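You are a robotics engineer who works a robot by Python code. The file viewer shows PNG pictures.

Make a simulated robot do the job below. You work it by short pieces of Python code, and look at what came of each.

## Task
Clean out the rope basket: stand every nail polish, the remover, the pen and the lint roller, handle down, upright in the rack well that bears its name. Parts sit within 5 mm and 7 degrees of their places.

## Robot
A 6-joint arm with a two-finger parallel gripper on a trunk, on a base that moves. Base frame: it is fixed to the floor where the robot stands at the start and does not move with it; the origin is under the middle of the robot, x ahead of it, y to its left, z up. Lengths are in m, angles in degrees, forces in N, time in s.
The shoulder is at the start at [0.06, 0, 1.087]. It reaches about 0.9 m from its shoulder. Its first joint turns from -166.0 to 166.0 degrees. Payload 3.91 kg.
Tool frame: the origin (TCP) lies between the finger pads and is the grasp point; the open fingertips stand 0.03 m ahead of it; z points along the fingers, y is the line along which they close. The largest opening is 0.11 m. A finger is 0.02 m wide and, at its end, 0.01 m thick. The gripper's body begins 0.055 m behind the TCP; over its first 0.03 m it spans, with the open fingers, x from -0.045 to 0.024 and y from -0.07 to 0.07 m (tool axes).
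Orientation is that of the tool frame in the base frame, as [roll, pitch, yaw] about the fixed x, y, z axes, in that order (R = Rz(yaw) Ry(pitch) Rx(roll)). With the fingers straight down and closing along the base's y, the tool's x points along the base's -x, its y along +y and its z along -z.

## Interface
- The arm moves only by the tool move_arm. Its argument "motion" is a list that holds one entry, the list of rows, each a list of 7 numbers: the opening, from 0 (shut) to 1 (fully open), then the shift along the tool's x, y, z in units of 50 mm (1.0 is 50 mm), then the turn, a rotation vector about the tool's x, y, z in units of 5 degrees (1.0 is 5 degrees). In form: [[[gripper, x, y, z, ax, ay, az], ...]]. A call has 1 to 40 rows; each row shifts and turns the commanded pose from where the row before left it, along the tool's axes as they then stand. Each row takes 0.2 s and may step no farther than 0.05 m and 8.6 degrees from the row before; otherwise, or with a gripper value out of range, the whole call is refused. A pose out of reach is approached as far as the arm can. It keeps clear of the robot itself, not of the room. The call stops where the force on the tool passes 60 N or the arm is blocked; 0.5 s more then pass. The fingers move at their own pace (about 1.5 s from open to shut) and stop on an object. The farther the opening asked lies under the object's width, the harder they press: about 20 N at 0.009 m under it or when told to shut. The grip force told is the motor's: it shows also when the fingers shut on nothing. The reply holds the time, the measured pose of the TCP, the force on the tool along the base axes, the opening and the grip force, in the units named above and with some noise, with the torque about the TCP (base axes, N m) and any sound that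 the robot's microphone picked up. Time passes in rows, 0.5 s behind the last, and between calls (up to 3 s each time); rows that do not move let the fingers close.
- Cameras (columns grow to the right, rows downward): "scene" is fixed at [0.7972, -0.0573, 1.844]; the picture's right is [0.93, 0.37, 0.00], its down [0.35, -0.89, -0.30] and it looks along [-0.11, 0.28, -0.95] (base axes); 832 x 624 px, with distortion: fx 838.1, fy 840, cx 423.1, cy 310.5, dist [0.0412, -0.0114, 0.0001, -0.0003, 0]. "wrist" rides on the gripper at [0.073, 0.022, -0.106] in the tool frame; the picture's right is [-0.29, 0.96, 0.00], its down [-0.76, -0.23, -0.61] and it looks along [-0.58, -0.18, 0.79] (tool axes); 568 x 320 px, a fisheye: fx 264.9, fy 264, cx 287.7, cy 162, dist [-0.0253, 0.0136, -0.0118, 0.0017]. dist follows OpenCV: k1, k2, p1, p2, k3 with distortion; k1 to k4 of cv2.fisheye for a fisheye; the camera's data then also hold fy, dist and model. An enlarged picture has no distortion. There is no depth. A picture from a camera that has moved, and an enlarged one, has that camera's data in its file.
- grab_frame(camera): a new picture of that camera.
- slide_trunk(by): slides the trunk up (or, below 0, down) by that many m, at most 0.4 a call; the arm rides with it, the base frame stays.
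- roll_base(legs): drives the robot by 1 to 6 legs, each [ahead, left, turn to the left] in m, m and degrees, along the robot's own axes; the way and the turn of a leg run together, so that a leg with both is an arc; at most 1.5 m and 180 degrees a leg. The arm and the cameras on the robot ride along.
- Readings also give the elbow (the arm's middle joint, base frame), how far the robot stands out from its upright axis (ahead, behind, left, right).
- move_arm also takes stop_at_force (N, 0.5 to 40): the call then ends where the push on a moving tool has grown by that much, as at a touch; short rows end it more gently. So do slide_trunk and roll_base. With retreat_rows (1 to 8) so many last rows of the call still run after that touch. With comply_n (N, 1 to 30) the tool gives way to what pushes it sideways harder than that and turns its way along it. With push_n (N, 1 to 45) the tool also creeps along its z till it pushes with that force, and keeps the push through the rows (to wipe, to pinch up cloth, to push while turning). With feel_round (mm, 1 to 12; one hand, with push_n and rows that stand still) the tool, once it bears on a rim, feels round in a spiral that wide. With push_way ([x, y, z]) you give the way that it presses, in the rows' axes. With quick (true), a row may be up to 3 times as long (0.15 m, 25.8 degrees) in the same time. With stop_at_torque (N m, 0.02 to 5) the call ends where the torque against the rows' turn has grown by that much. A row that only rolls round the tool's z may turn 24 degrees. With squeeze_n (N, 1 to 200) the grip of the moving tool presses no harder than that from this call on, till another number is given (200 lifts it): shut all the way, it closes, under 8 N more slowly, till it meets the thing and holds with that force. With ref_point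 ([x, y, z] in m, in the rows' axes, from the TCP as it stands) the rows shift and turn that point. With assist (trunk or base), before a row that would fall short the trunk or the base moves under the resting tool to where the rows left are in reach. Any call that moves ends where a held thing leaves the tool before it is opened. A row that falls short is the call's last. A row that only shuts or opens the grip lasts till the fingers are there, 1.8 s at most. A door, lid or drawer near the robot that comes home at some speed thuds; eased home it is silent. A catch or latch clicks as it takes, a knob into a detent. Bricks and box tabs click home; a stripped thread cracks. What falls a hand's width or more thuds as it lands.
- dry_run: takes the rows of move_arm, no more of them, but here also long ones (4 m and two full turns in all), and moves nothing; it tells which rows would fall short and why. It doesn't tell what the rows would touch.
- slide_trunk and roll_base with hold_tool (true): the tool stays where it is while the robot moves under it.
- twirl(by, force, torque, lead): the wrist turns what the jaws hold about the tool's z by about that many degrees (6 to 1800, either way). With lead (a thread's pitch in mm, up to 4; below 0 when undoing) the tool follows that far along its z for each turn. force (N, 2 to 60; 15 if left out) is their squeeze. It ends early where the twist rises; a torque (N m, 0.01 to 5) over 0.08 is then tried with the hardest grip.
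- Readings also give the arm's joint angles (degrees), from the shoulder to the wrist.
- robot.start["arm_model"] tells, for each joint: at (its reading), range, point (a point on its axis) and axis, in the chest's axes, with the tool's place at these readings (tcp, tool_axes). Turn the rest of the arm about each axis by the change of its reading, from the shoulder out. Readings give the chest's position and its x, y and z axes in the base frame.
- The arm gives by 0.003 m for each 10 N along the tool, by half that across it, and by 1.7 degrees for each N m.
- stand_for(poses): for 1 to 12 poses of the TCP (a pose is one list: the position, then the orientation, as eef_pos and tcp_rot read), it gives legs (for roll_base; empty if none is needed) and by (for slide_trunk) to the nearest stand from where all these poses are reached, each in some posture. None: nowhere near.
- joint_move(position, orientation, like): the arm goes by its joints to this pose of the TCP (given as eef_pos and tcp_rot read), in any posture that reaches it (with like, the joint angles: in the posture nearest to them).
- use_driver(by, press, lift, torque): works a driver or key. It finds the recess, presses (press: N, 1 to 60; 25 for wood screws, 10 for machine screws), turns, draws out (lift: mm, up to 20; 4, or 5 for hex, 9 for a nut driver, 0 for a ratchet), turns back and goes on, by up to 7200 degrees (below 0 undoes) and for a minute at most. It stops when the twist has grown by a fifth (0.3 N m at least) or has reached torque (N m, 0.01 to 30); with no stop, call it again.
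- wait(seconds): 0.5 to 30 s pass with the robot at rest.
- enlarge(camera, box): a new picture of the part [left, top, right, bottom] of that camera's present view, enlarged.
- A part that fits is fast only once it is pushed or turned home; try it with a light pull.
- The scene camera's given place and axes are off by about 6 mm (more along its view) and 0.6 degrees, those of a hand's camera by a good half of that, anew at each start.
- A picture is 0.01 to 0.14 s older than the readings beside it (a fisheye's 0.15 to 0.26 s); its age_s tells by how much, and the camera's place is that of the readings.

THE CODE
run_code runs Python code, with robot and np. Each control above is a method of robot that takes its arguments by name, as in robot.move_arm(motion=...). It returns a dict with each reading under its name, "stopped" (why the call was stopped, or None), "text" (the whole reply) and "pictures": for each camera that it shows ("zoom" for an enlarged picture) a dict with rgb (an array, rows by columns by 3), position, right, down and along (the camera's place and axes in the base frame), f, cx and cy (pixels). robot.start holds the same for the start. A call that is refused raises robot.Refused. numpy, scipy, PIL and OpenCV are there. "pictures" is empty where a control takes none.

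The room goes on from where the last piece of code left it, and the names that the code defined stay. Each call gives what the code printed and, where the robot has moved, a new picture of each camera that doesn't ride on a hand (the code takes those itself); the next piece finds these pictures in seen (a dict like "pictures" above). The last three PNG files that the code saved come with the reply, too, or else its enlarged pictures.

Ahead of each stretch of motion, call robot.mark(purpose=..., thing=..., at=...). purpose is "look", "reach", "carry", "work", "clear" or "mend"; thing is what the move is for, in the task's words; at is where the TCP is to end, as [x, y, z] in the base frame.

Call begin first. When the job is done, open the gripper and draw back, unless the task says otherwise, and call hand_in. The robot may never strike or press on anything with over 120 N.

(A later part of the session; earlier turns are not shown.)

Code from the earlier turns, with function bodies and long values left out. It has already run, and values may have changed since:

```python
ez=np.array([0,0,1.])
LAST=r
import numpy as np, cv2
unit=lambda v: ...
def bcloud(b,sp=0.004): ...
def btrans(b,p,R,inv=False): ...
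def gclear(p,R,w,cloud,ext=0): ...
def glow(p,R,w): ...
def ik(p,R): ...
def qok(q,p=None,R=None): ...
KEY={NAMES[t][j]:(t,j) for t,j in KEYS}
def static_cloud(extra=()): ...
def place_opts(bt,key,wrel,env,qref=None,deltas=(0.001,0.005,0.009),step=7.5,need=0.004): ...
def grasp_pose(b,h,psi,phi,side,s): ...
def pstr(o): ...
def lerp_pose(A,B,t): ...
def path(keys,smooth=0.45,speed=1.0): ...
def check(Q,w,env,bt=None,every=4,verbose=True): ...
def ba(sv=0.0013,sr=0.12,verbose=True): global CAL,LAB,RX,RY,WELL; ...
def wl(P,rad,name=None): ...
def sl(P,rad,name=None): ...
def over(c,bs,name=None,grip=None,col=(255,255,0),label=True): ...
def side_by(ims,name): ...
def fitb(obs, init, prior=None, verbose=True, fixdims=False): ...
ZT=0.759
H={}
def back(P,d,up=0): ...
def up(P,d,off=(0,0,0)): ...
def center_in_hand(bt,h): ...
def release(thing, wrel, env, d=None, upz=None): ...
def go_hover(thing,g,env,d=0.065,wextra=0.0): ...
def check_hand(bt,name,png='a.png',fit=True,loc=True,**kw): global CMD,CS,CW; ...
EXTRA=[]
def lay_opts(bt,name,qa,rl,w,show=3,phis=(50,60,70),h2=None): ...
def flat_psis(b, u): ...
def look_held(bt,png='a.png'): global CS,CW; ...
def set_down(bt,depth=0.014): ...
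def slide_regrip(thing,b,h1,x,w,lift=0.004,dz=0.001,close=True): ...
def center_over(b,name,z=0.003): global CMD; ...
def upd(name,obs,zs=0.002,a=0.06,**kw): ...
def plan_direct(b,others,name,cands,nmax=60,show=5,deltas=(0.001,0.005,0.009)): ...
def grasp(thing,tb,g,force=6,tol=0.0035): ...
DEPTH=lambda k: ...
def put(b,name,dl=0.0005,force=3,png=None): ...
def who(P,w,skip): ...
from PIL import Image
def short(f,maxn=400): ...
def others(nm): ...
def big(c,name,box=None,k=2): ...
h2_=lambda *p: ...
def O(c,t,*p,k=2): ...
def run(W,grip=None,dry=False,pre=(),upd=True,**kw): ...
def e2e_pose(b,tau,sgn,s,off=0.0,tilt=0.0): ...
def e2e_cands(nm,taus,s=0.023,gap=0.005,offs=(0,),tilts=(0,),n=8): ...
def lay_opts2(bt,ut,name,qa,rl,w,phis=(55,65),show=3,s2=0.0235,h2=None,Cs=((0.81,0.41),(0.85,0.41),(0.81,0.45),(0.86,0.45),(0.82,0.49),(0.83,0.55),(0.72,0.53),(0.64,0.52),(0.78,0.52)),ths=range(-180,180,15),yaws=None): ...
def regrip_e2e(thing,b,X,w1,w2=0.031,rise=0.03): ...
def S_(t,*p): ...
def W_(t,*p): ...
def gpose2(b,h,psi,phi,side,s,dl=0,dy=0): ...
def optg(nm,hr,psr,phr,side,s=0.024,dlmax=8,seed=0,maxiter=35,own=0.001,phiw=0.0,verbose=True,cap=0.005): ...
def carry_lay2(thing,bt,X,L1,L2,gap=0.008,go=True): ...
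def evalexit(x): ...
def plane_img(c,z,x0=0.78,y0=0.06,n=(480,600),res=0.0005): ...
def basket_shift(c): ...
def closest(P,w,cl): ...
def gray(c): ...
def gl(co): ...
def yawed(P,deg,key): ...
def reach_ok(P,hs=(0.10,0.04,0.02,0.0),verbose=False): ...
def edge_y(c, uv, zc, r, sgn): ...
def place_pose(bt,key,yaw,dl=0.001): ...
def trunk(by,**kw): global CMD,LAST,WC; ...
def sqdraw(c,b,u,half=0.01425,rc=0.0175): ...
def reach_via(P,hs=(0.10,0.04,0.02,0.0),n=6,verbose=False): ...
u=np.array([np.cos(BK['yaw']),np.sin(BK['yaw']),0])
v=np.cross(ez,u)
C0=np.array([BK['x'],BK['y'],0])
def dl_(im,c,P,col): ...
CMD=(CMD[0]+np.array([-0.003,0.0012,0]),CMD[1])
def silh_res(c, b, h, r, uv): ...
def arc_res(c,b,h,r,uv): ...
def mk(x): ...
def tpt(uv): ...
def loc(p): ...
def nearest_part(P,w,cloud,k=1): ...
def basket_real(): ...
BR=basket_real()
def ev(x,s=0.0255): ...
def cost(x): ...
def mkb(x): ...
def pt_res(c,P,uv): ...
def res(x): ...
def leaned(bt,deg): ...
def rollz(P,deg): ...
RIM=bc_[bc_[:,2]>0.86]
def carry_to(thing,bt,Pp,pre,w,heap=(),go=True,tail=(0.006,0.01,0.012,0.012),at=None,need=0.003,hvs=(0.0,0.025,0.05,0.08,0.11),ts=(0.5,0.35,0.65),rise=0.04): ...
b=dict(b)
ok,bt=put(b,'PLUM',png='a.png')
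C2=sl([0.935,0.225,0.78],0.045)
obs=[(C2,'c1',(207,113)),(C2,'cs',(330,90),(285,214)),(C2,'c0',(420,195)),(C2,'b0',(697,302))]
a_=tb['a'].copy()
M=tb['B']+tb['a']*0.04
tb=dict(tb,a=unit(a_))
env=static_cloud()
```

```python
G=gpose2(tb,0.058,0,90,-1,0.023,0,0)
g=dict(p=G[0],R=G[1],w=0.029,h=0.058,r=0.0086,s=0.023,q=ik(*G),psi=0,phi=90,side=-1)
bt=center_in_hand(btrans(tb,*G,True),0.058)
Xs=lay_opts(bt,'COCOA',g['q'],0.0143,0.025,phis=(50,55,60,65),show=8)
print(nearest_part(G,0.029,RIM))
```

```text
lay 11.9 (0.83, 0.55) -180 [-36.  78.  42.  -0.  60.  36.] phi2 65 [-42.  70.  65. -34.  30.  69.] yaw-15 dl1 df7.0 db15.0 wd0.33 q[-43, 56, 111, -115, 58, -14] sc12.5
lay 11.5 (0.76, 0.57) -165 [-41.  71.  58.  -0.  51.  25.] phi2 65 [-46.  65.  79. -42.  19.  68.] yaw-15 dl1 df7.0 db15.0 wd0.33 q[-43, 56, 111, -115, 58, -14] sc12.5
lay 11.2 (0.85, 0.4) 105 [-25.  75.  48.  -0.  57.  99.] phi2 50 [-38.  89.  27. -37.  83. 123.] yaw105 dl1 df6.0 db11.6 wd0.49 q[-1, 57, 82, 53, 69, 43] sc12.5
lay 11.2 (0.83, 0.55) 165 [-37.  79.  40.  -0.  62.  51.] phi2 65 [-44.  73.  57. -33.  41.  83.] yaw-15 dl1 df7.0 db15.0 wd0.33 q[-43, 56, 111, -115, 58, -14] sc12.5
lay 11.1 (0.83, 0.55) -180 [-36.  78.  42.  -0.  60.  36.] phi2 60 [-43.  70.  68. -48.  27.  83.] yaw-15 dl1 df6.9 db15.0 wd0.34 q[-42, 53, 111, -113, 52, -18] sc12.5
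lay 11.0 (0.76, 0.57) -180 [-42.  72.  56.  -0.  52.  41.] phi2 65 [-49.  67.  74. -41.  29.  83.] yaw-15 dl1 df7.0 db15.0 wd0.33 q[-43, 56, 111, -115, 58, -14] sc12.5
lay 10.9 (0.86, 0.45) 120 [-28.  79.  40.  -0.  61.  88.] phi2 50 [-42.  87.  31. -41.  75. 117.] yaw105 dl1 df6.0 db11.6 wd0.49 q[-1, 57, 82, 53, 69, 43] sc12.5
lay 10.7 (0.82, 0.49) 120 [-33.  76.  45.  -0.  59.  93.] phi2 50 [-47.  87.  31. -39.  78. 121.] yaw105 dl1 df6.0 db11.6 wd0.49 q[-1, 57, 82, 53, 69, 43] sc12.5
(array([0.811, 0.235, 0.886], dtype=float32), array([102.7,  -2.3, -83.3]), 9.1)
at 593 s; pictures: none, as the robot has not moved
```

```python
X=Xs[0]
release('nail polish PLUM',0.023,static_cloud())
go_hover('nail polish COCOA',g,static_cloud(list(H.values())),d=0.05)
V1=wl(tb['B']+tb['a']*0.045,0.045); Zs=sl(tb['B']+tb['a']*0.04+ez*0.02,0.05)
side_by([over(V1,[tb],label=False),np.array(Image.fromarray(over(Zs,[tb],label=False,grip=(CMD[0],CMD[1],0.029))).resize((754,568)))],'a.png')
```

```text
draw back (0.0, 0.045) [ 4.3  4.7  5.7 12.6 15. ]
t 594.4 stop: None | p [0.6658, 0.2905, 0.9266] F [0.2, -1.5, -1.5] w 0.0224 gf 0.1 q [6, 43, 107, 65, 53, -141] cz 1.0845
    dev mm [ 0.8 -0.3  0.9] deg [ 0.38  0.28 -0.01]
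rows 17 clear finger 14.8@0.21 body 15.0@0.00 held 15.0@0.00 arm 95.9@0.08 badq 0
dry 17 every row is in reach
t 598.4 stop: None | p [0.9114, 0.2418, 0.854] F [0.0, 0.9, 0.1] w 0.0286 gf 0.0 q [-6, 72, 43, 0, 65, 4] cz 1.0846
    dev mm [-3.   1.1  1.1] deg [-0.1  -0.14 -0.32]
at 598 s; pictures: scene, a.png
```

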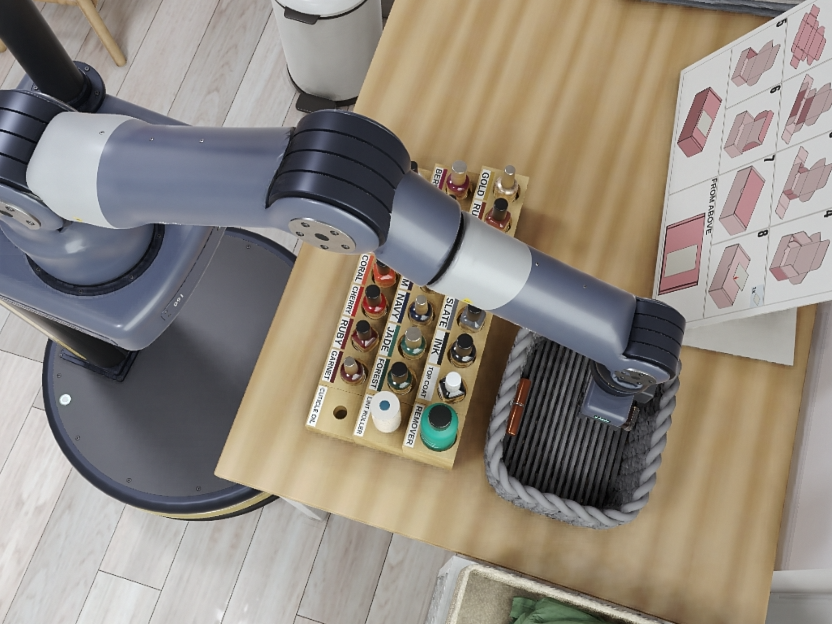

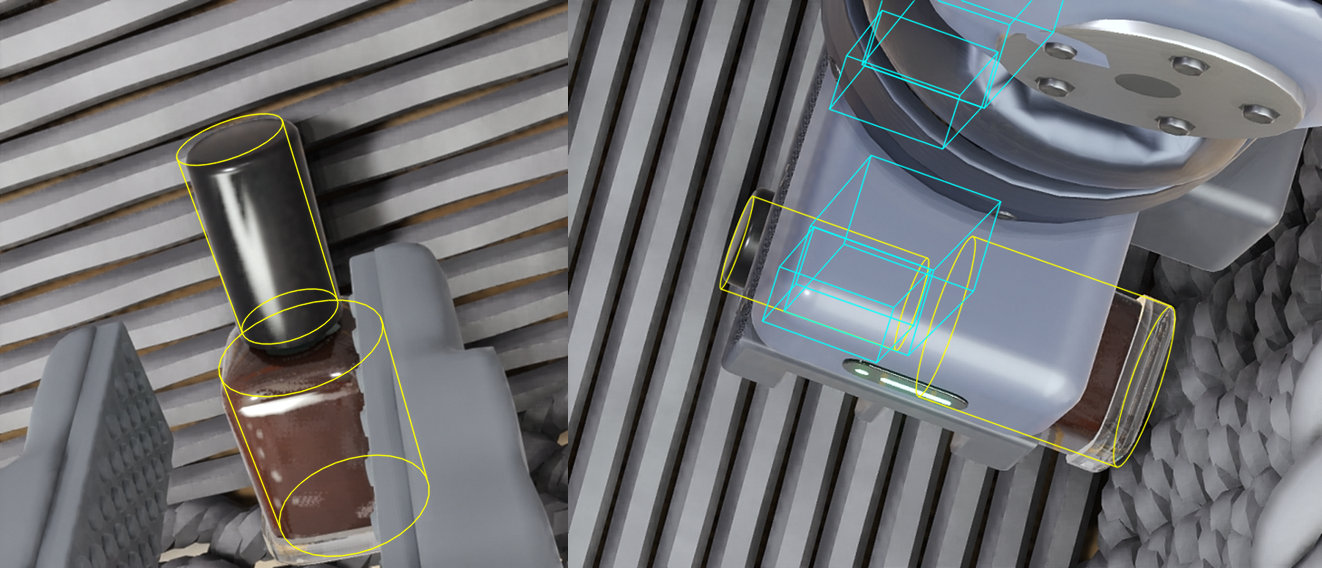

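```python
tb=dict(tb); tb['B']=tb['B']+np.array([0.0005,0.0009,0.0005]); G=gpose2(tb,0.058,0,90,-1,0.023,0,0); g=dict(g,p=G[0],R=G[1])
bt=grasp('nail polish COCOA',tb,g); print(LAST['width'],bt['B'],bt['a'])
if 0.0155<LAST['width']<0.019:
    H.pop('cocoa')
    Xs=lay_opts(bt,'COCOA',g['q'],0.0143,0.025,phis=(60,65),show=3); X=Xs[0]
    L1=(CMD[0]+np.array([-0.008,0,0.04]),CMD[1]); L2=(CMD[0]+np.array([-0.02,0.0,0.135]),CMD[1])
    env=static_cloud(EXTRA); w=0.019
    def lay_path(X,L1,L2,w,gap=0.020):
        Pp=up(X['P1'],gap); best=None
        for hv in (0.0,0.02,0.04):
          for mode in ('j','l'):
            Pu=up(Pp,0.05); Pm=lerp_pose(L2,Pu,0.55); Pm=(np.r_[Pm[0][:2],max(L2[0][2],Pu[0][2])+hv],Pm[1])
            W,Q=path([CMD,L1+('l',),L2+('l',),Pm+(mode,),Pu+(mode,),Pp+('l',)],smooth=0.35)
            wr,bad=check(Q[int(len(Q)*0.1):],w,env,bt,6,verbose=False); sc=min(min(wr),0.010)*1e3-bad*5-len(W)*0.25
            if best is None or sc>best[0]: best=(sc,W,Q,wr)
        sc,W,Q,wr=best; check(Q,w,env,bt); return W,Pp,wr
    W,Pp,wr=lay_path(X,L1,L2,w)
    if min(wr)>0.004 and run(W,dry=True):
        robot.mark(purpose='carry',thing='nail polish COCOA',at=X['P1'][0].tolist())
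        run(W+[up(Pp,-d) for d in (0.006,0.01,0.012,0.012)])
        look_held(bt)
```

```text
t 601.1 stop: None | p [0.9166, 0.2417, 0.8025] F [-0.2, 0.3, -0.5] w 0.0286 gf 0.0 q [-6, 78, 39, 0, 63, 4] cz 1.085
    dev mm [3.2 0.6 0. ] deg [0.16 0.02 0.14]
t 602.0 stop: None | p [0.9164, 0.2424, 0.8045] F [0.6, 0.4, 0.4] w 0.0171 gf 20.0 q [-5, 78, 39, 0, 63, 3] cz 1.0849
    mean force: [-0.38, -0.16, -0.04]
    dev mm [ 1.4  0.1 -0.2] deg [0.02 0.16 0.1 ]
0.0171 [-0.0564  0.      0.023 ] [ 1.  0. -0.]
lay 11.9 (0.83, 0.55) -180 [-36.  78.  42.  -0.  60.  36.] phi2 65 [-42.  70.  65. -34.  30.  69.] yaw-15 dl1 df7.0 db15.0 wd0.33 q[-43, 56, 111, -115, 58, -14] sc12.5
lay 11.5 (0.76, 0.57) -165 [-41.  71.  57.  -0.  52.  25.] phi2 65 [-46.  65.  79. -42.  19.  68.] yaw-15 dl1 df7.0 db15.0 wd0.33 q[-43, 56, 111, -115, 58, -14] sc12.5
lay 11.2 (0.83, 0.55) 165 [-37.  79.  39.  -0.  62.  51.] phi2 65 [-44.  73.  57. -33.  41.  83.] yaw-15 dl1 df7.0 db15.0 wd0.33 q[-43, 56, 111, -115, 58, -14] sc12.5
clear finger 15.0@0.00 body 10.5@0.00 held 0.3@0.00 arm 79.6@0.00 badq 0
dry 13 every row is in reach
t 605.5 stop: None | p [0.7944, 0.5514, 0.8056] F [0.7, 0.6, -0.7] w 0.017 gf 19.9 q [-36, 76, 42, 0, 61, 35] cz 1.0852
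    dev mm [0.8 0.9 0.7] deg [0.22 0.04 0.07]
at 606 s; pictures: scene, a.png
```

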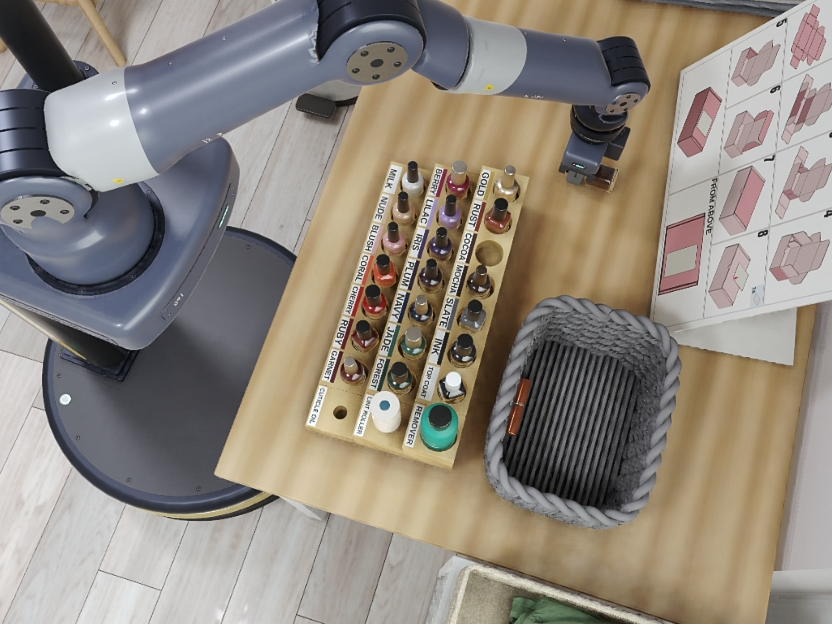

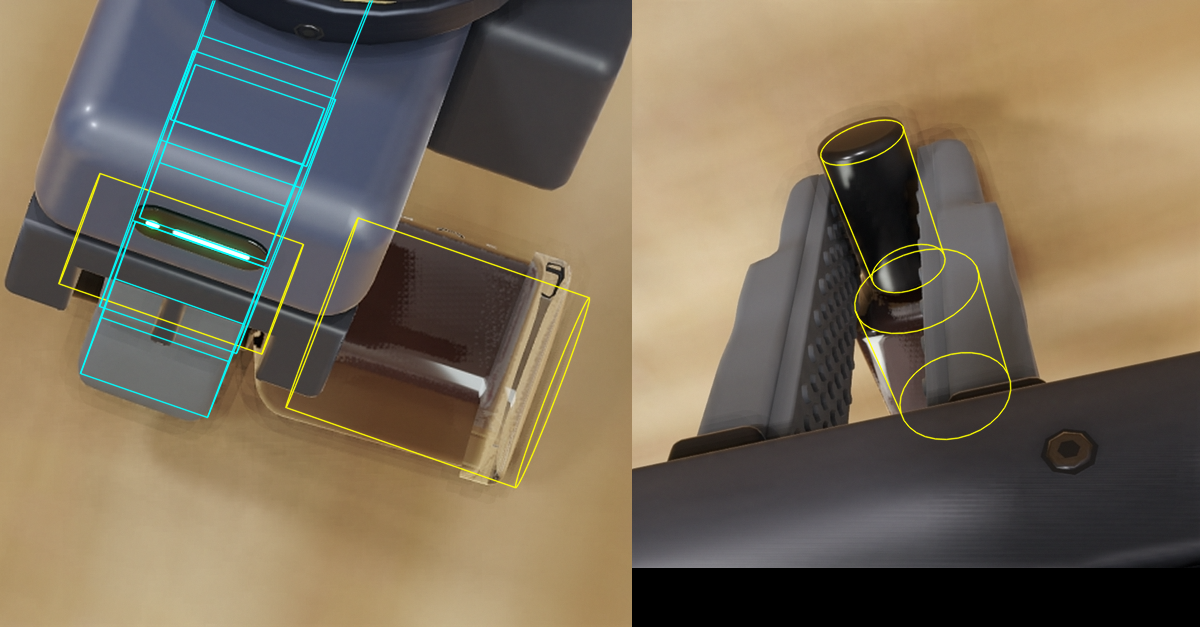

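```python
b=set_down(bt)
b_=btrans(bt,*CMD); print(b_['B'],b_['a'])
M=b_['B']+b_['a']*0.058; M[2]=ZT+0.0143; a_=b_['a'].copy(); a_[2]=0; b_['a']=unit(a_); b_['L']=0.073; b_['B']=M-b_['a']*0.0565
X['h2']=0.059
r=slide_regrip('nail polish COCOA (by its cap)',b_,0.0565,X,0.024,close=False,lift=0.001)
b=b_
CS=sl(b['B']+b['a']*0.037,0.05); CW=wl(b['B']+b['a']*0.04,0.05)
side_by([over(CS,[b],label=False),over(CW,[b],label=False)],'a.png')
```

```text
t 607.2 stop: stopped in row 5: the force on the tool changed by as much as was asked; the commanded pose now lies on the row's line, as far along as the tool got | p [0.7933, 0.5506, 0.7927] F [0.5, -0.9, -0.1] w 0.017 gf 19.7 q [-36, 78, 42, 0, 60, 35] cz 1.0852
    stopped in row 5: the force on the tool changed by as much as was asked; the commanded pose now lies on the row's line, as far along as the tool got
   !! dev mm [-0.7 -0.7  1.4] deg [ 0.01 -0.1   0.04]
axis over table 10.391084099994675 10.291330741128647 tips 3.2440795406413203
[0.8499 0.5502 0.7694] [-1.     -0.0014 -0.0013]
clear finger 15.0@0.00 body 15.0@0.00 held 15.0@0.00 arm 65.1@0.99 badq 0
lowest tip 3.5423024192896264 start 3.2515151392127564
dry 6 every row is in reach
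t 609.7 stop: None | p [0.7809, 0.5497, 0.7962] F [-0.4, -0.3, -0.4] w 0.024 gf 0.0 q [-42, 70, 65, -33, 30, 68] cz 1.0853
    dev mm [ 1.4 -0.6  0.7] deg [ 0.07  0.08 -0.08]
at 610 s; pictures: scene, a.png
```

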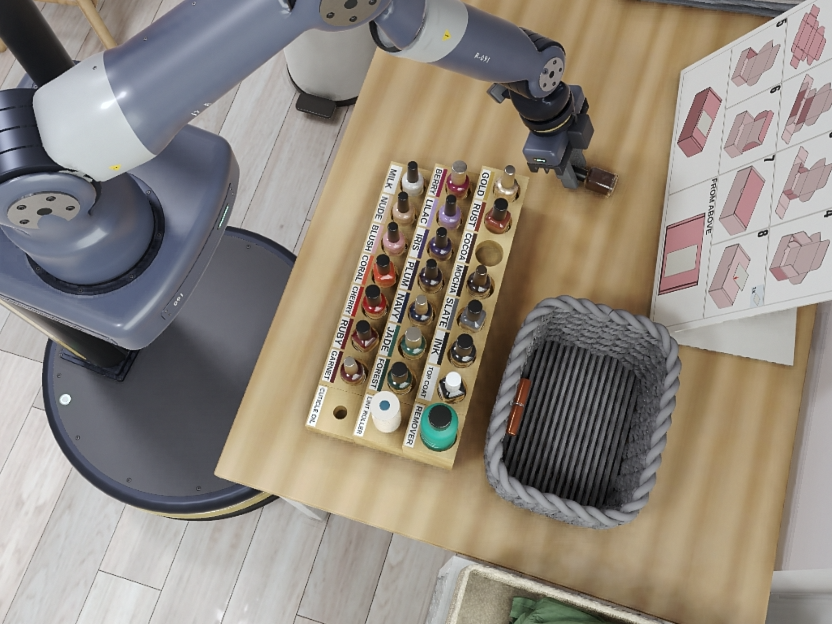

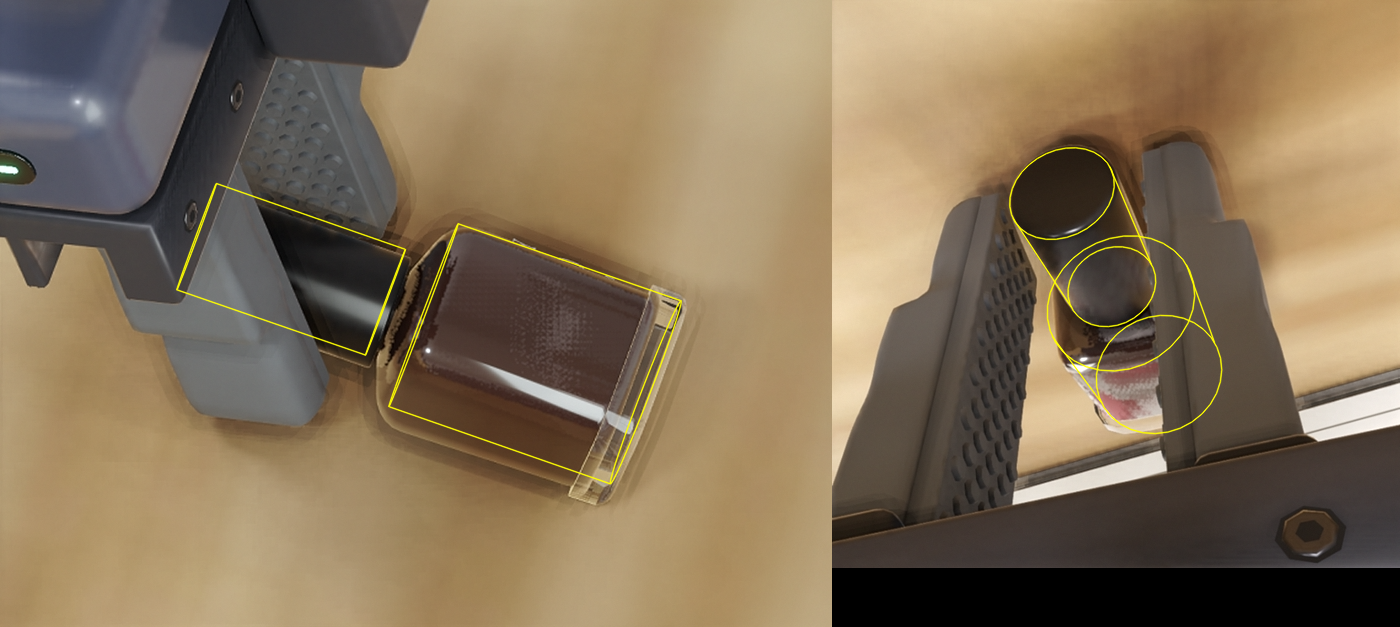

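```python
run([CMD],0.0); print(LAST['width'])
bt=center_in_hand(btrans(b,*CMD,inv=True),X['h2']); print(bt['B'],bt['a'])
os_=place_opts(bt,KEY['COCOA'],0.025,static_cloud(EXTRA),qref=ik(*CMD),deltas=(0.001,))
for o in os_[:5]: print(pstr(o))
if 0.0155<LAST['width']<0.019:
    o=os_[0]; P=(o['p'],o['R'])
    Pp=up(P,0.018-0.001+0.008+0.012)
    r=carry_to('nail polish COCOA',bt,Pp,[up(CMD,0.08)],0.018,heap=list(H.values()),at=P[0])
    print(r)
    if r: b=check_hand(bt,'COCOA',fit=False)
```

```text
t 610.5 stop: None | p [0.781, 0.5494, 0.796] F [0.7, 0.2, -0.2] w 0.017 gf 20.4 q [-42, 70, 65, -33, 30, 68] cz 1.0853
    mean force: [-0.19, 0.34, -0.03]
    dev mm [ 1.9 -0.9  0.7] deg [-0.03  0.15 -0.07]
0.017
[-0.052   0.      0.0482] [ 0.907   0.     -0.4212]
yaw-15 dl1 df7.1 db15.0 wd0.33 q[-44, 56, 111, -115, 59, -13] sc10.9
yaw-7 dl1 df10.4 db15.0 wd0.31 q[-41, 56, 115, -128, 59, -9] sc10.6
yaw0 dl1 df11.4 db15.0 wd0.29 q[-37, 55, 118, -141, 60, -5] sc9.8
yaw-22 dl1 df4.1 db15.0 wd0.36 q[-46, 57, 106, -104, 60, -18] sc8.9
rows 26 0.0 j 0.5 clear finger 15.0@0.00 body 15.0@0.00 held 12.6@0.79 arm 64.9@0.00 badq 0
dry 26 every row is in reach
t 616.6 stop: None | p [0.7041, 0.3656, 0.92] F [0.7, 0.1, -1.0] w 0.017 gf 20.2 q [-44, 51, 112, -113, 57, -17] cz 1.0853
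    dev mm [-1.  -1.3 -0.3] deg [ 0.08  0.02 -0.18]
True
labels 9 cost 0.7 hand-cmd [-0.7  0.3  0.5] hand-meas [-0.7  0.4  0.5] sd [0.4 0.3 0.5]
foot off well [-1.9 -0.9  8.2] lean 0.1
at 617 s; pictures: scene, a.png
```

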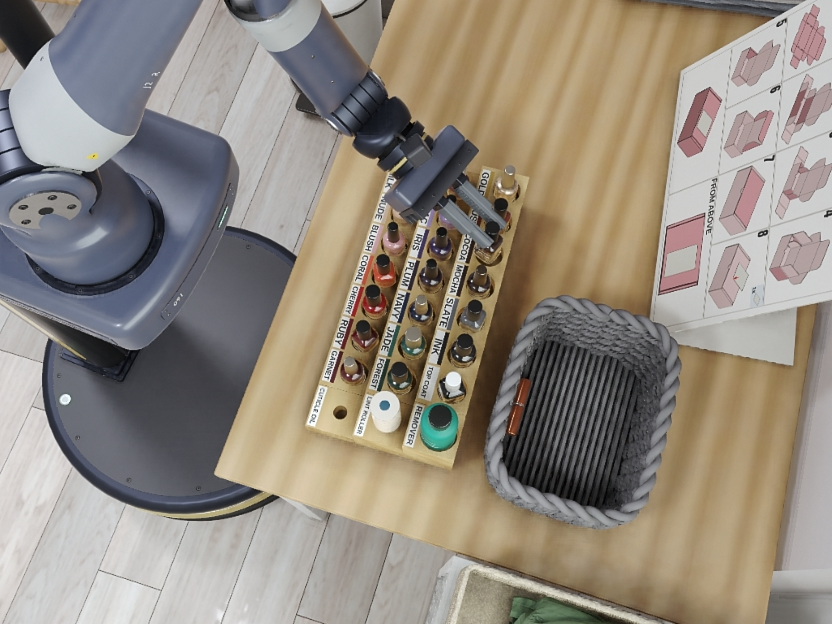

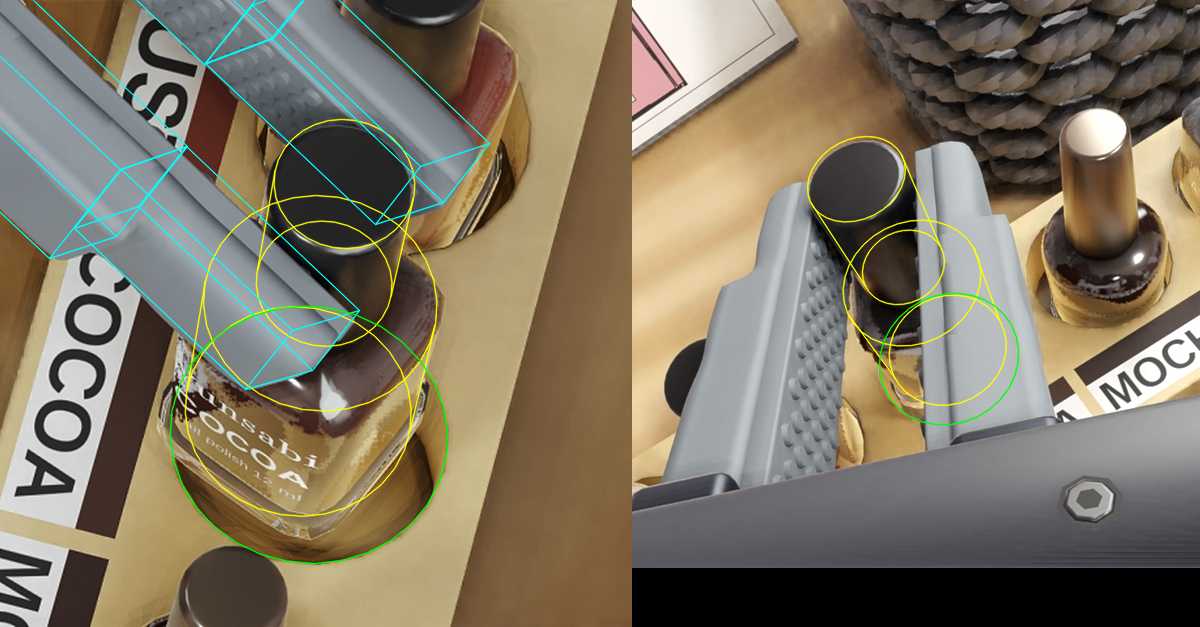

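```python
C=sl(WELL[KEY['COCOA']]+ez*0.03,0.034); Image.fromarray(C['rgb']).save('a.png')
im=sqdraw(C,b,CMD[1][:,1],half=0.014,rc=0.0173)
Image.fromarray(over(dict(C,rgb=im),[dict(b,rb=1e-4)],label=False)).save('b.png')
```

```text
at 617 s; pictures: a.png, b.png
```

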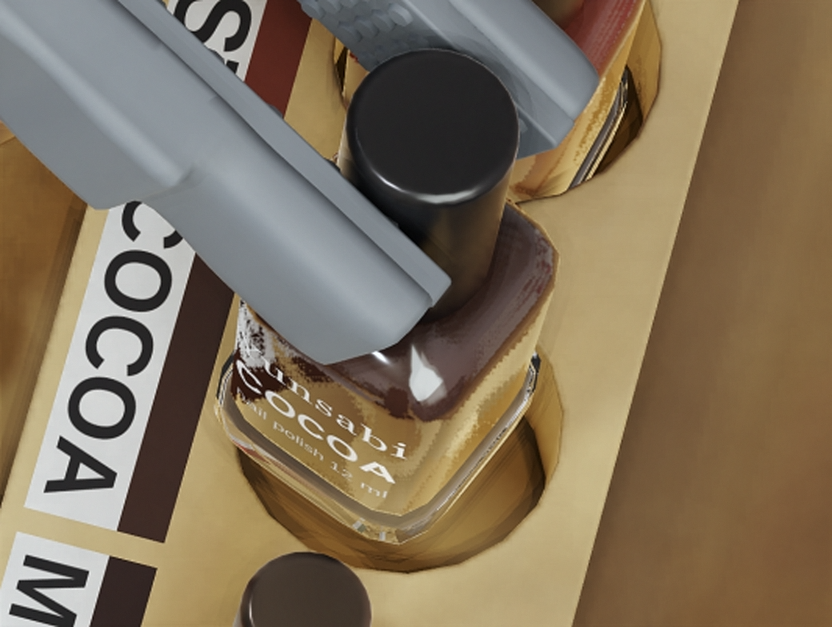

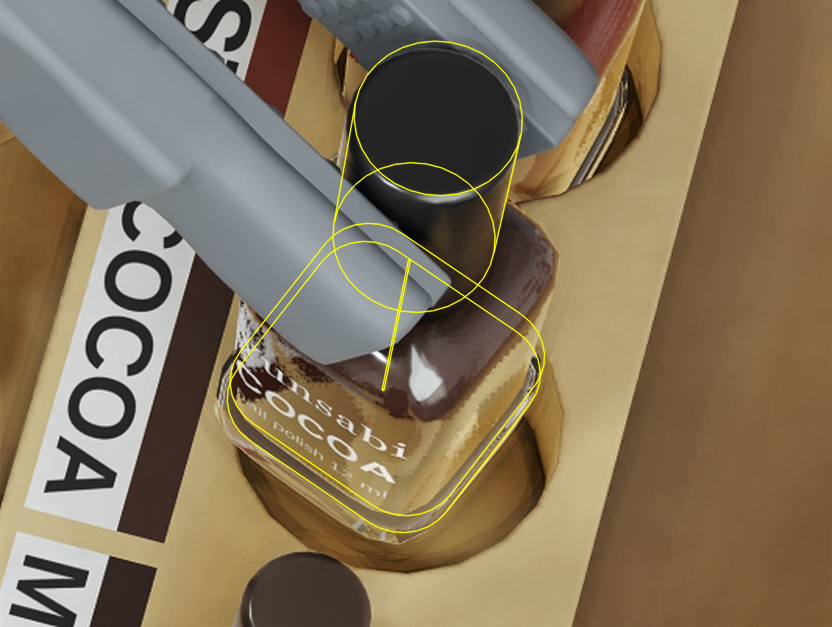

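```python
d=np.array([-0.0004,-0.0010,0]); CMD=(CMD[0]+d,CMD[1]); b=dict(b); b['B']=b['B']+d
b=center_over(b,'COCOA',z=0.003)
print(np.round((b['B']-WELL[KEY['COCOA']])*1e3,1))
C=sl(WELL[KEY['COCOA']]+ez*0.03,0.034); Image.fromarray(C['rgb']).save('a.png')
im=sqdraw(C,b,CMD[1][:,1],half=0.0143,rc=0.0177)
Image.fromarray(over(dict(C,rgb=im),[dict(b,rb=1e-4)],label=False)).save('b.png')
```

```text
t 617.5 stop: None | p [0.706, 0.3661, 0.9146] F [0.1, 0.5, -0.6] w 0.017 gf 20.1 q [-44, 52, 112, -114, 57, -16] cz 1.0852
    dev mm [ 1.5  0.  -0.9] deg [ 0.1   0.1  -0.04]
labels 9 cost 0.5 hand-cmd [ 0.8  0.7 -0.6] hand-meas [-0.7  0.7  0.3] sd [0.4 0.3 0.5]
foot off well [0.7 0.8 2.4] lean 0.1
[0.7 0.8 2.4]
at 618 s; pictures: scene, a.png, b.png
```

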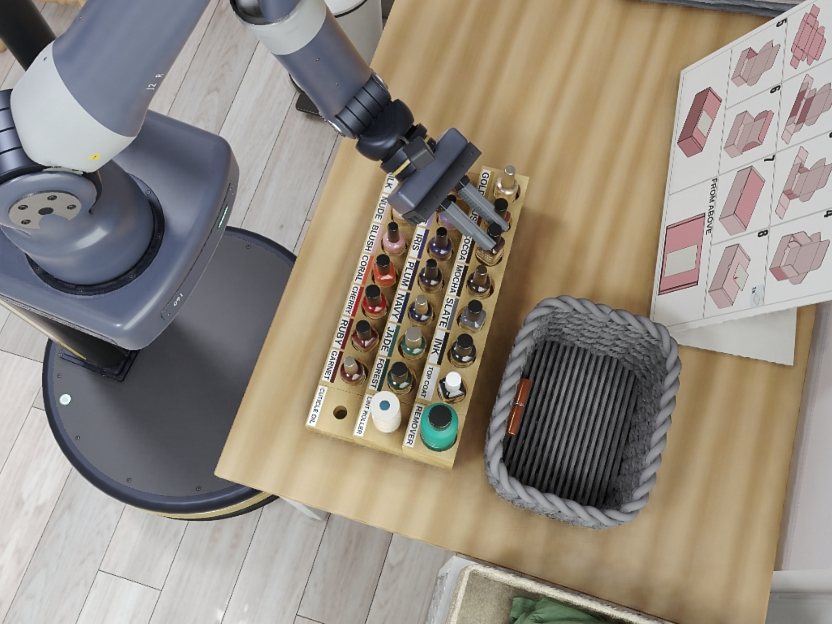

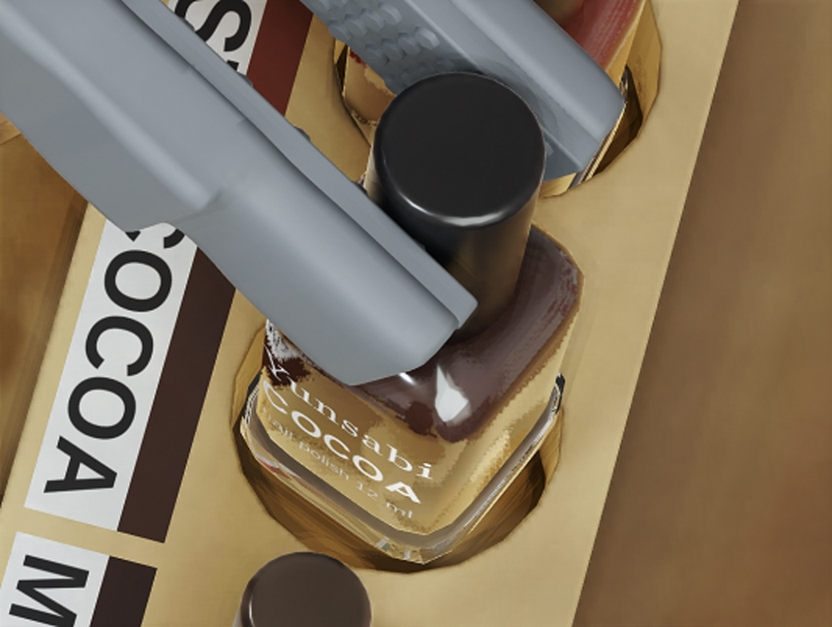

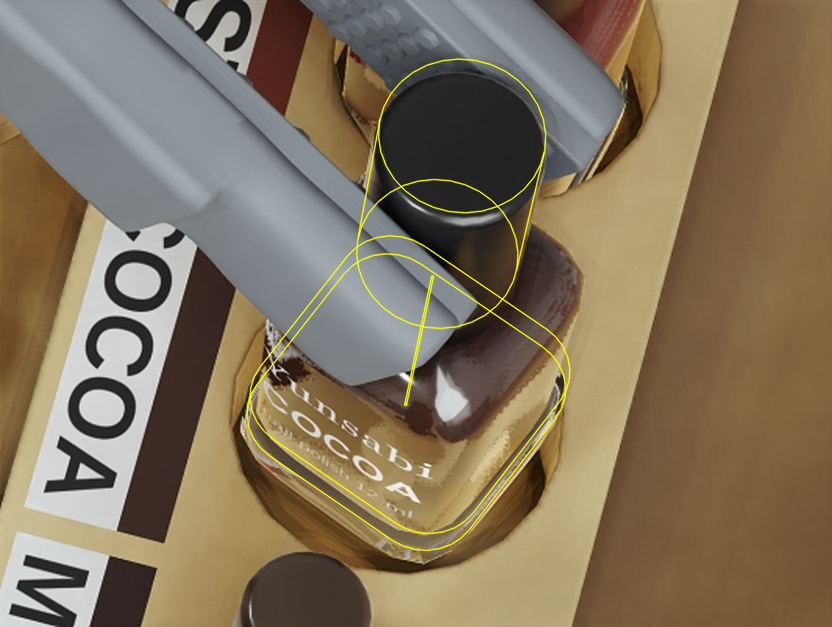

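```python
d=WELL[KEY['COCOA']]+np.array([0.0005,-0.0005,0])-b['B']; d[2]=-0.0003
CMD=(CMD[0]+d,CMD[1]); b=dict(b); b['B']=b['B']+d
ok,bt=put(b,'COCOA',png='a.png'); print(ok)
C1=sl([0.84,0.205,0.775],0.05); Image.fromarray(over(C1,[H['pen']],label=False)).save('b.png')
```

```text
t 619.1 stop: None | p [0.7058, 0.3685, 0.8953] F [-1.0, 0.2, -0.9] w 0.0169 gf 20.4 q [-44, 56, 110, -114, 59, -14] cz 1.0853
    dev mm [1.2 1.8 1. ] deg [-0.41 -0.07  0.02]
foot [  0.    0.  -17.5]
True
at 619 s; pictures: scene, a.png, b.png
```

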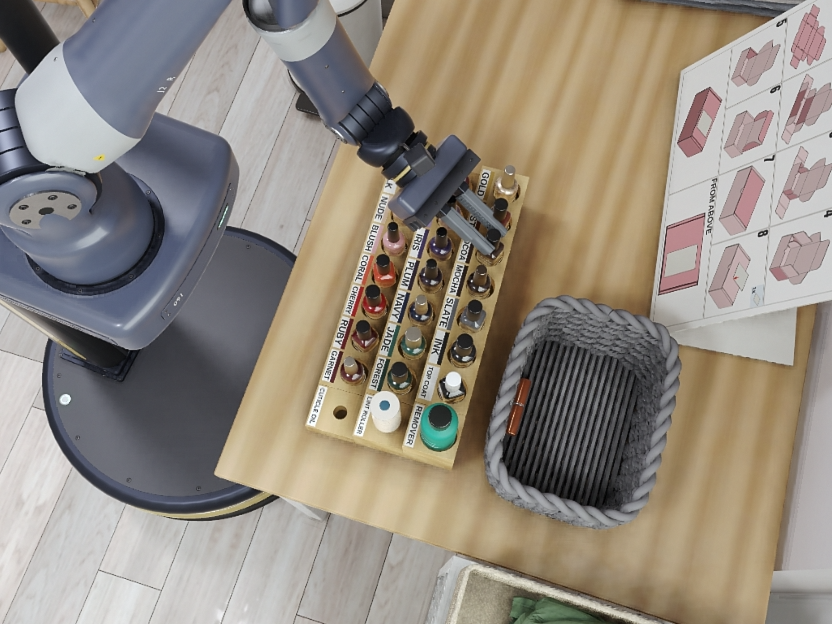

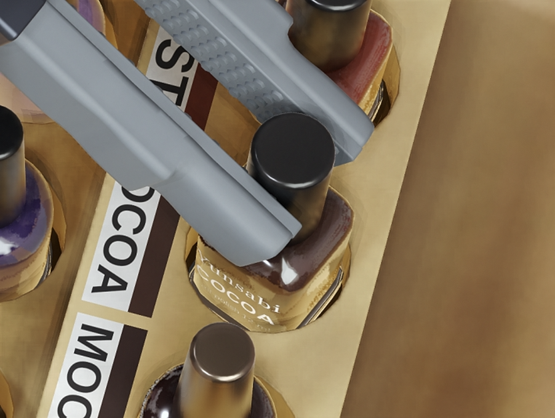

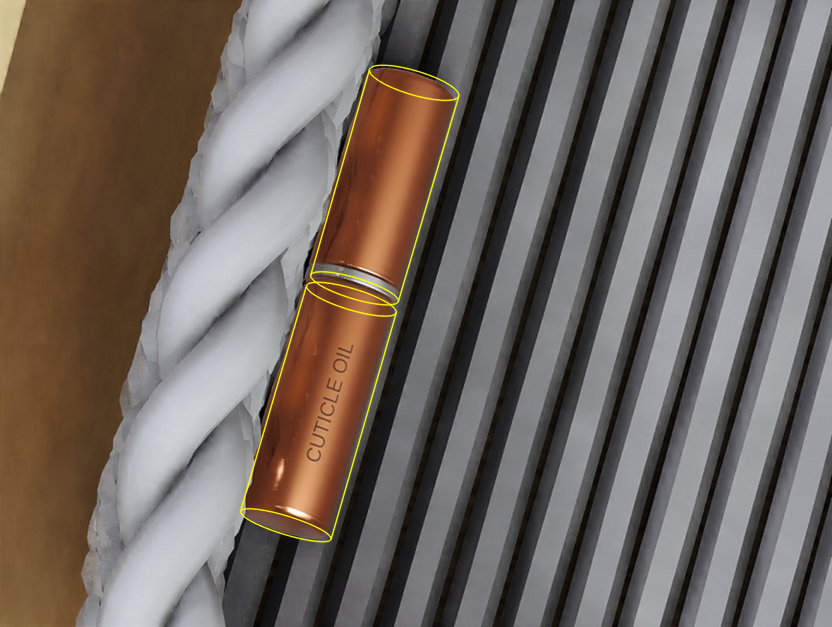

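```python
tb=dict(H['pen']); M=tb['B']+tb['a']*tb['L']/2; tb['L']=0.0745; tb['B']=M-tb['a']*tb['L']/2; H['pen']=tb
def pen_e2e(tau,sgn,s,ox):
    p,R=e2e_pose(tb,tau,sgn,s); x=R[:,0]*np.sign(R[:,0]@u); return p+x*ox,R
for sgn in (1,-1):
  for tau in (-10,-13,-16,-19):
    G=pen_e2e(tau,sgn,0.028,0.0055); q=ik(*G)
    print(sgn,tau,np.round(G[1][:,0],2),np.round(G[1][:,2],2),np.round(q),'wall',np.round(np.array(gclear(*G,0.084,BR))*1e3,1),'rim',round(gclear(*G,0.084,RIM)[1]*1e3,1),'floor',round((glow(*G,0.084)[0]-0.765)*1e3,1))
env=static_cloud()
for phi in (75,80,85,90):
    b0=dict(tb,B=np.zeros(3),a=np.array([1.,0,0])); P=grasp_pose(b0,0.060,0,phi,-1,0.026); bt_=btrans(b0,*P,True)
    os_=place_opts(bt_,KEY['PEN'],0.022,env,deltas=(0.001,),step=15)
    print(phi,[pstr(o) for o in os_[:3]])
    for vv in (-0.035,-0.025,-0.015):
        b1=dict(tb,a=v.copy()); b1['B']=C0+u*(-0.005)+v*(vv-tb['L']/2)+ez*0.7723; P=grasp_pose(b1,0.060,0,phi,-1,0.026)
        print('   ',vv,np.round(ik(*P)),np.round(np.array(gclear(*P,0.025,BR))*1e3,1),round(gclear(*P,0.025,RIM)[1]*1e3,1),round((glow(*P,0.025)[0]-0.765)*1e3,1))
```

```text
1 -10 [-0.98 -0.06 -0.17] [ 0.17  0.01 -0.98] [-2. 64. 75.  1. 31. -3.] wall [ -6.9 -23.6] rim -24.4 floor 4.5
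1 -13 [-0.97 -0.06 -0.22] [ 0.22  0.01 -0.97] [-2. 63. 78.  1. 26. -3.] wall [ -7.  -18.8] rim -20.6 floor 4.3
1 -16 [-0.96 -0.06 -0.28] [ 0.28  0.02 -0.96] [-2. 62. 81.  2. 21. -3.] wall [ -6.9 -14.5] rim -19.5 floor 4.1
1 -19 [-0.94 -0.06 -0.33] [ 0.32  0.02 -0.95] [-2. 62. 83.  2. 16. -4.] wall [ -6.9 -10.3] rim -24.1 floor 3.9
-1 -10 [0.98 0.06 0.17] [ 0.17  0.01 -0.98] [ -2.  64.  75.   1.  31. 177.] wall [ -6.9 -23.6] rim -24.4 floor 4.5
-1 -13 [0.97 0.06 0.22] [ 0.22  0.01 -0.97] [ -2.  63.  78.   1.  26. 177.] wall [ -7.  -18.8] rim -20.6 floor 4.3
-1 -16 [0.96 0.06 0.28] [ 0.28  0.02 -0.96] [ -2.  62.  81.   2.  21. 177.] wall [ -6.9 -14.5] rim -19.5 floor 4.1
-1 -19 [0.94 0.06 0.33] [ 0.32  0.02 -0.95] [ -2.  62.  83.   2.  16. 176.] wall [ -6.9 -10.3] rim -24.1 floor 3.9
75 ['yaw45 dl1 df11.8 db15.0 wd0.30 q[52, 72, 110, 83, 75, -2] sc12.5', 'yaw60 dl1 df9.2 db15.0 wd0.35 q[49, 72, 100, 68, 78, 7] sc12.5', 'yaw75 dl1 df6.2 db15.0 wd0.41 q[46, 73, 91, 56, 84, 14] sc12.5']
    -0.035 [ -7.  76.  48. -18.  58. 101.] [ 15.  -12.7] -10.5 0.8
    -0.025 [ -8.  76.  47. -18.  59. 102.] [ 15.  -17.4] -18.6 0.8
    -0.015 [ -9.  76.  47. -18.  59. 103.] [ 15. -13.] -21.5 0.8
80 ['yaw45 dl1 df11.1 db15.0 wd0.30 q[53, 76, 107, 83, 80, -3] sc12.5', 'yaw60 dl1 df8.6 db15.0 wd0.35 q[50, 75, 98, 69, 82, 6] sc12.5', 'yaw75 dl1 df6.1 db15.0 wd0.41 q[46, 76, 88, 57, 88, 13] sc12.5']
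    -0.035 [ -5.  75.  48. -12.  57.  96.] [15. -1.] 1.0 1.6
    -0.025 [ -6.  75.  48. -12.  58.  97.] [ 15.  -10.1] -8.5 1.6
    -0.015 [ -7.  75.  48. -12.  58.  98.] [15.  -8.4] -12.2 1.6
85 ['yaw45 dl1 df10.5 db15.0 wd0.30 q[53, 79, 105, 82, 84, -4] sc12.5', 'yaw60 dl1 df7.9 db15.0 wd0.36 q[51, 79, 96, 69, 87, 5] sc12.5', 'yaw75 dl1 df6.2 db15.0 wd0.41 q[47, 79, 86, 58, 93, 12] sc12.5']
    -0.035 [-3. 75. 48. -6. 57. 91.] [15.   9.9] 11.8 2.4
    -0.025 [-4. 75. 48. -6. 57. 92.] [15. -0.] 1.9 2.4
    -0.015 [-5. 75. 48. -6. 57. 93.] [15. -1.] -4.4 2.4
90 ['yaw45 dl1 df10.0 db15.0 wd0.30 q[53, 83, 103, 81, 89, -5] sc12.5', 'yaw60 dl1 df7.3 db15.0 wd0.36 q[51, 82, 93, 69, 92, 5] sc12.5', 'yaw75 dl1 df6.3 db15.0 wd0.41 q[47, 82, 84, 59, 97, 12] sc12.5']
    -0.035 [-1. 75. 48. -0. 57. 86.] [15. 15.] 15.0 3.3
    -0.025 [-2. 75. 48. -0. 57. 87.] [15.  12.4] 15.0 3.3
    -0.015 [-3. 75. 48. -0. 57. 88.] [15.   7.3] 6.4 3.3
at 619 s; pictures: none, as the robot has not moved
```

```python
for tau in (10,13,16,19,22):
    G=pen_e2e(tau,1,0.028,0.0055); q=ik(*G)
    print(tau,np.round(G[1][:,2],2),np.round(q),'wall',np.round(np.array(gclear(*G,0.084,BR))*1e3,1),'rim',round(gclear(*G,0.084,RIM)[1]*1e3,1),'floor',round((glow(*G,0.084)[0]-0.765)*1e3,1),nearest_part(G,0.084,RIM)[1], np.round(ik(*back(G,0.06))))
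```

```text
10 [-0.17 -0.01 -0.98] [-2. 73. 53. -0. 64. -2.] wall [1.3 4.6] rim 6.7 floor 2.6 [ 31.7 -55.2 -59.5] [-2. 68. 52. -0. 70. -2.]
13 [-0.22 -0.01 -0.97] [-2. 75. 50. -0. 69. -1.] wall [1.3 9. ] rim 11.3 floor 1.9 [ 36.3 -55.2 -58. ] [-2. 70. 47. -0. 76. -2.]
16 [-0.28 -0.02 -0.96] [-2. 77. 45. -0. 74. -1.] wall [ 1.3 13.4] rim 15.0 floor 1.1 [-111.2   80.7  -99.8] [-2. 73. 42. -0. 81. -1.]
19 [-0.32 -0.02 -0.95] [-2. 79. 41. -1. 79. -1.] wall [ 1.4 15. ] rim 15.0 floor 0.4 [-104.3   80.7 -105.7] [-3. 76. 36. -1. 87. -1.]
22 [-0.37 -0.02 -0.93] [-3. 82. 36. -1. 84. -1.] wall [ 1.6 15. ] rim 15.0 floor -0.4 [ -97.2   80.7 -111.3] [-3. 80. 29. -1. 93. -1.]
at 619 s; pictures: none, as the robot has not moved
```

```python
G=pen_e2e(13,1,0.028,0.006)
g=dict(p=G[0],R=G[1],w=0.085,h=tb['L']/2,r=tb['L']/2,s=0.028,q=ik(*G))
release('nail polish COCOA',0.025,static_cloud())
go_hover('cuticle oil pen',g,static_cloud(list(H.values())),d=0.055)
V1=wl(tb['B']+tb['a']*0.037+u*0.005,0.06); Zs=sl(tb['B']+tb['a']*0.037+ez*0.02+u*0.01,0.06)
side_by([over(V1,[tb],label=False),np.array(Image.fromarray(over(Zs,[tb],label=False,grip=(CMD[0],CMD[1],0.085))).resize((754,568)))],'a.png')
```

```text
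draw back (0.0, 0.045) [ 3.9  3.9  3.9 10.  15. ]
t 620.8 stop: None | p [0.7051, 0.3667, 0.9399] F [0.2, -0.2, -0.4] w 0.025 gf 0.0 q [-44, 48, 112, -111, 56, -21] cz 1.0852
    dev mm [0.6 0.8 0.3] deg [-0.43  0.03 -0.03]
rows 23 clear finger 13.5@0.91 body 15.0@0.00 held 15.0@0.00 arm 118.2@0.12 badq 0
dry 23 every row is in reach
t 626.5 stop: None | p [0.8583, 0.2089, 0.8552] F [-0.3, 0.0, -0.7] w 0.0846 gf 0.1 q [-3, 71, 46, 0, 76, -2] cz 1.0839
   !! dev mm [4.6 3.3 2.6] deg [ 0.11 -0.06  0.3 ]
at 627 s; pictures: scene, a.png
```

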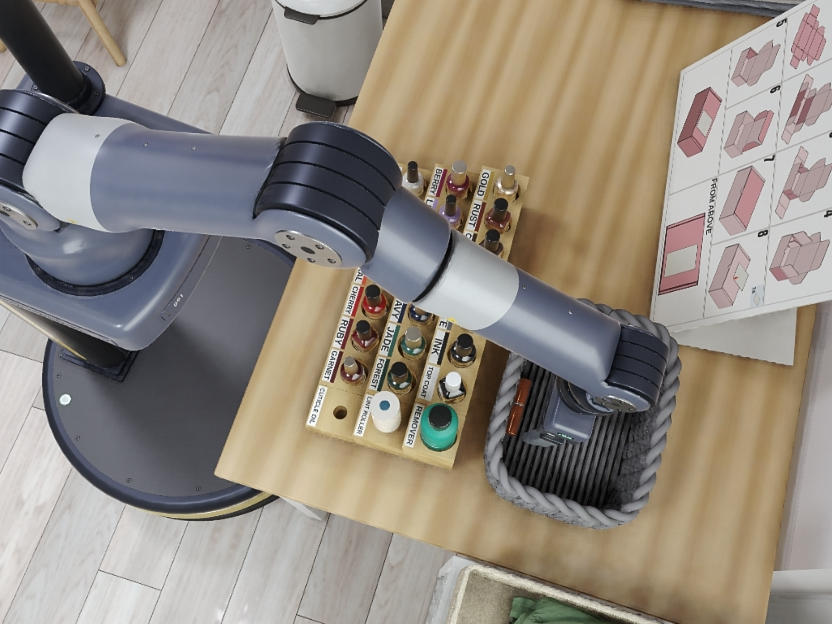

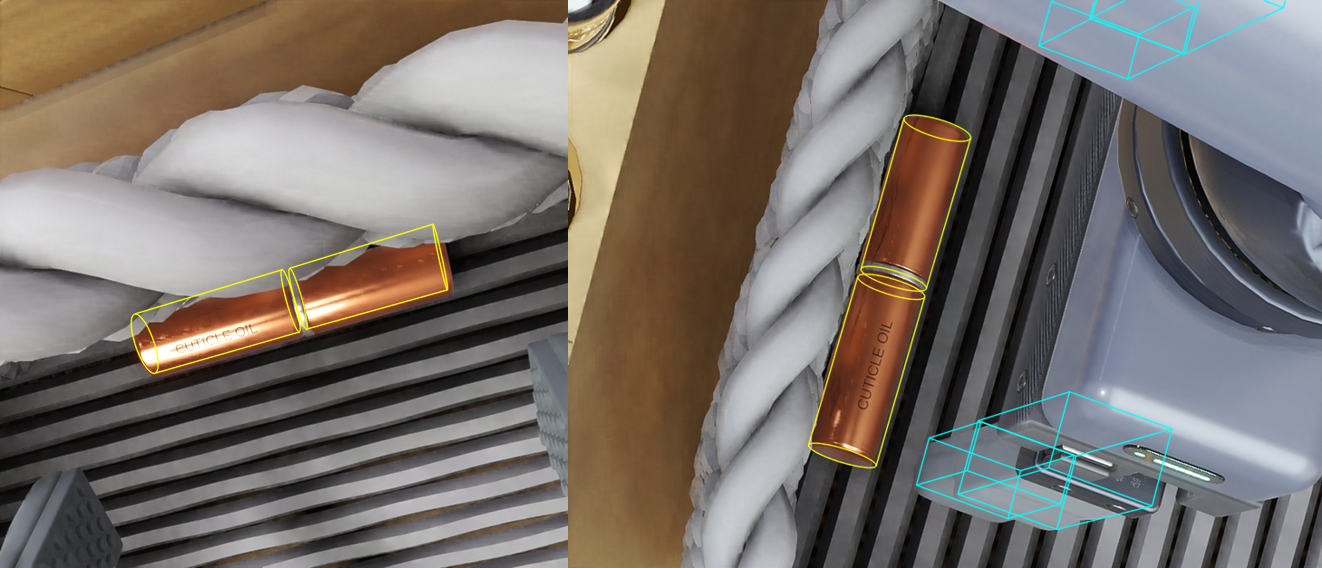

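```python
CMD=(CMD[0]+np.array([-0.0004,-0.0012,0]),CMD[1])
robot.mark(purpose='reach',thing='cuticle oil pen',at=G[0].tolist())
Gp=back(G,0.016); Gp=(Gp[0]+u*0.001,Gp[1])
run([back(Gp,0.018),Gp],0.085/0.11)
Zs=sl(tb['B']+tb['a']*0.03+ez*0.01+u*0.01,0.05)
Image.fromarray(over(Zs,[tb],label=False,grip=(CMD[0],CMD[1],0.085))).save('a.png')
bh=btrans(tb,*CMD,inv=True); print(np.round((bh['B']+bh['a']*tb['L']/2)*1e3,1))
```

```text
t 627.4 stop: None | p [0.8455, 0.2075, 0.8129] F [0.5, -1.1, 0.2] w 0.0846 gf 0.1 q [-3, 73, 49, 0, 71, -1] cz 1.0839
    dev mm [-0.1  2.9 -1.4] deg [ 0.08  0.05 -0.13]
[ 7.2 -1.6 43.5]
at 627 s; pictures: scene, a.png
```

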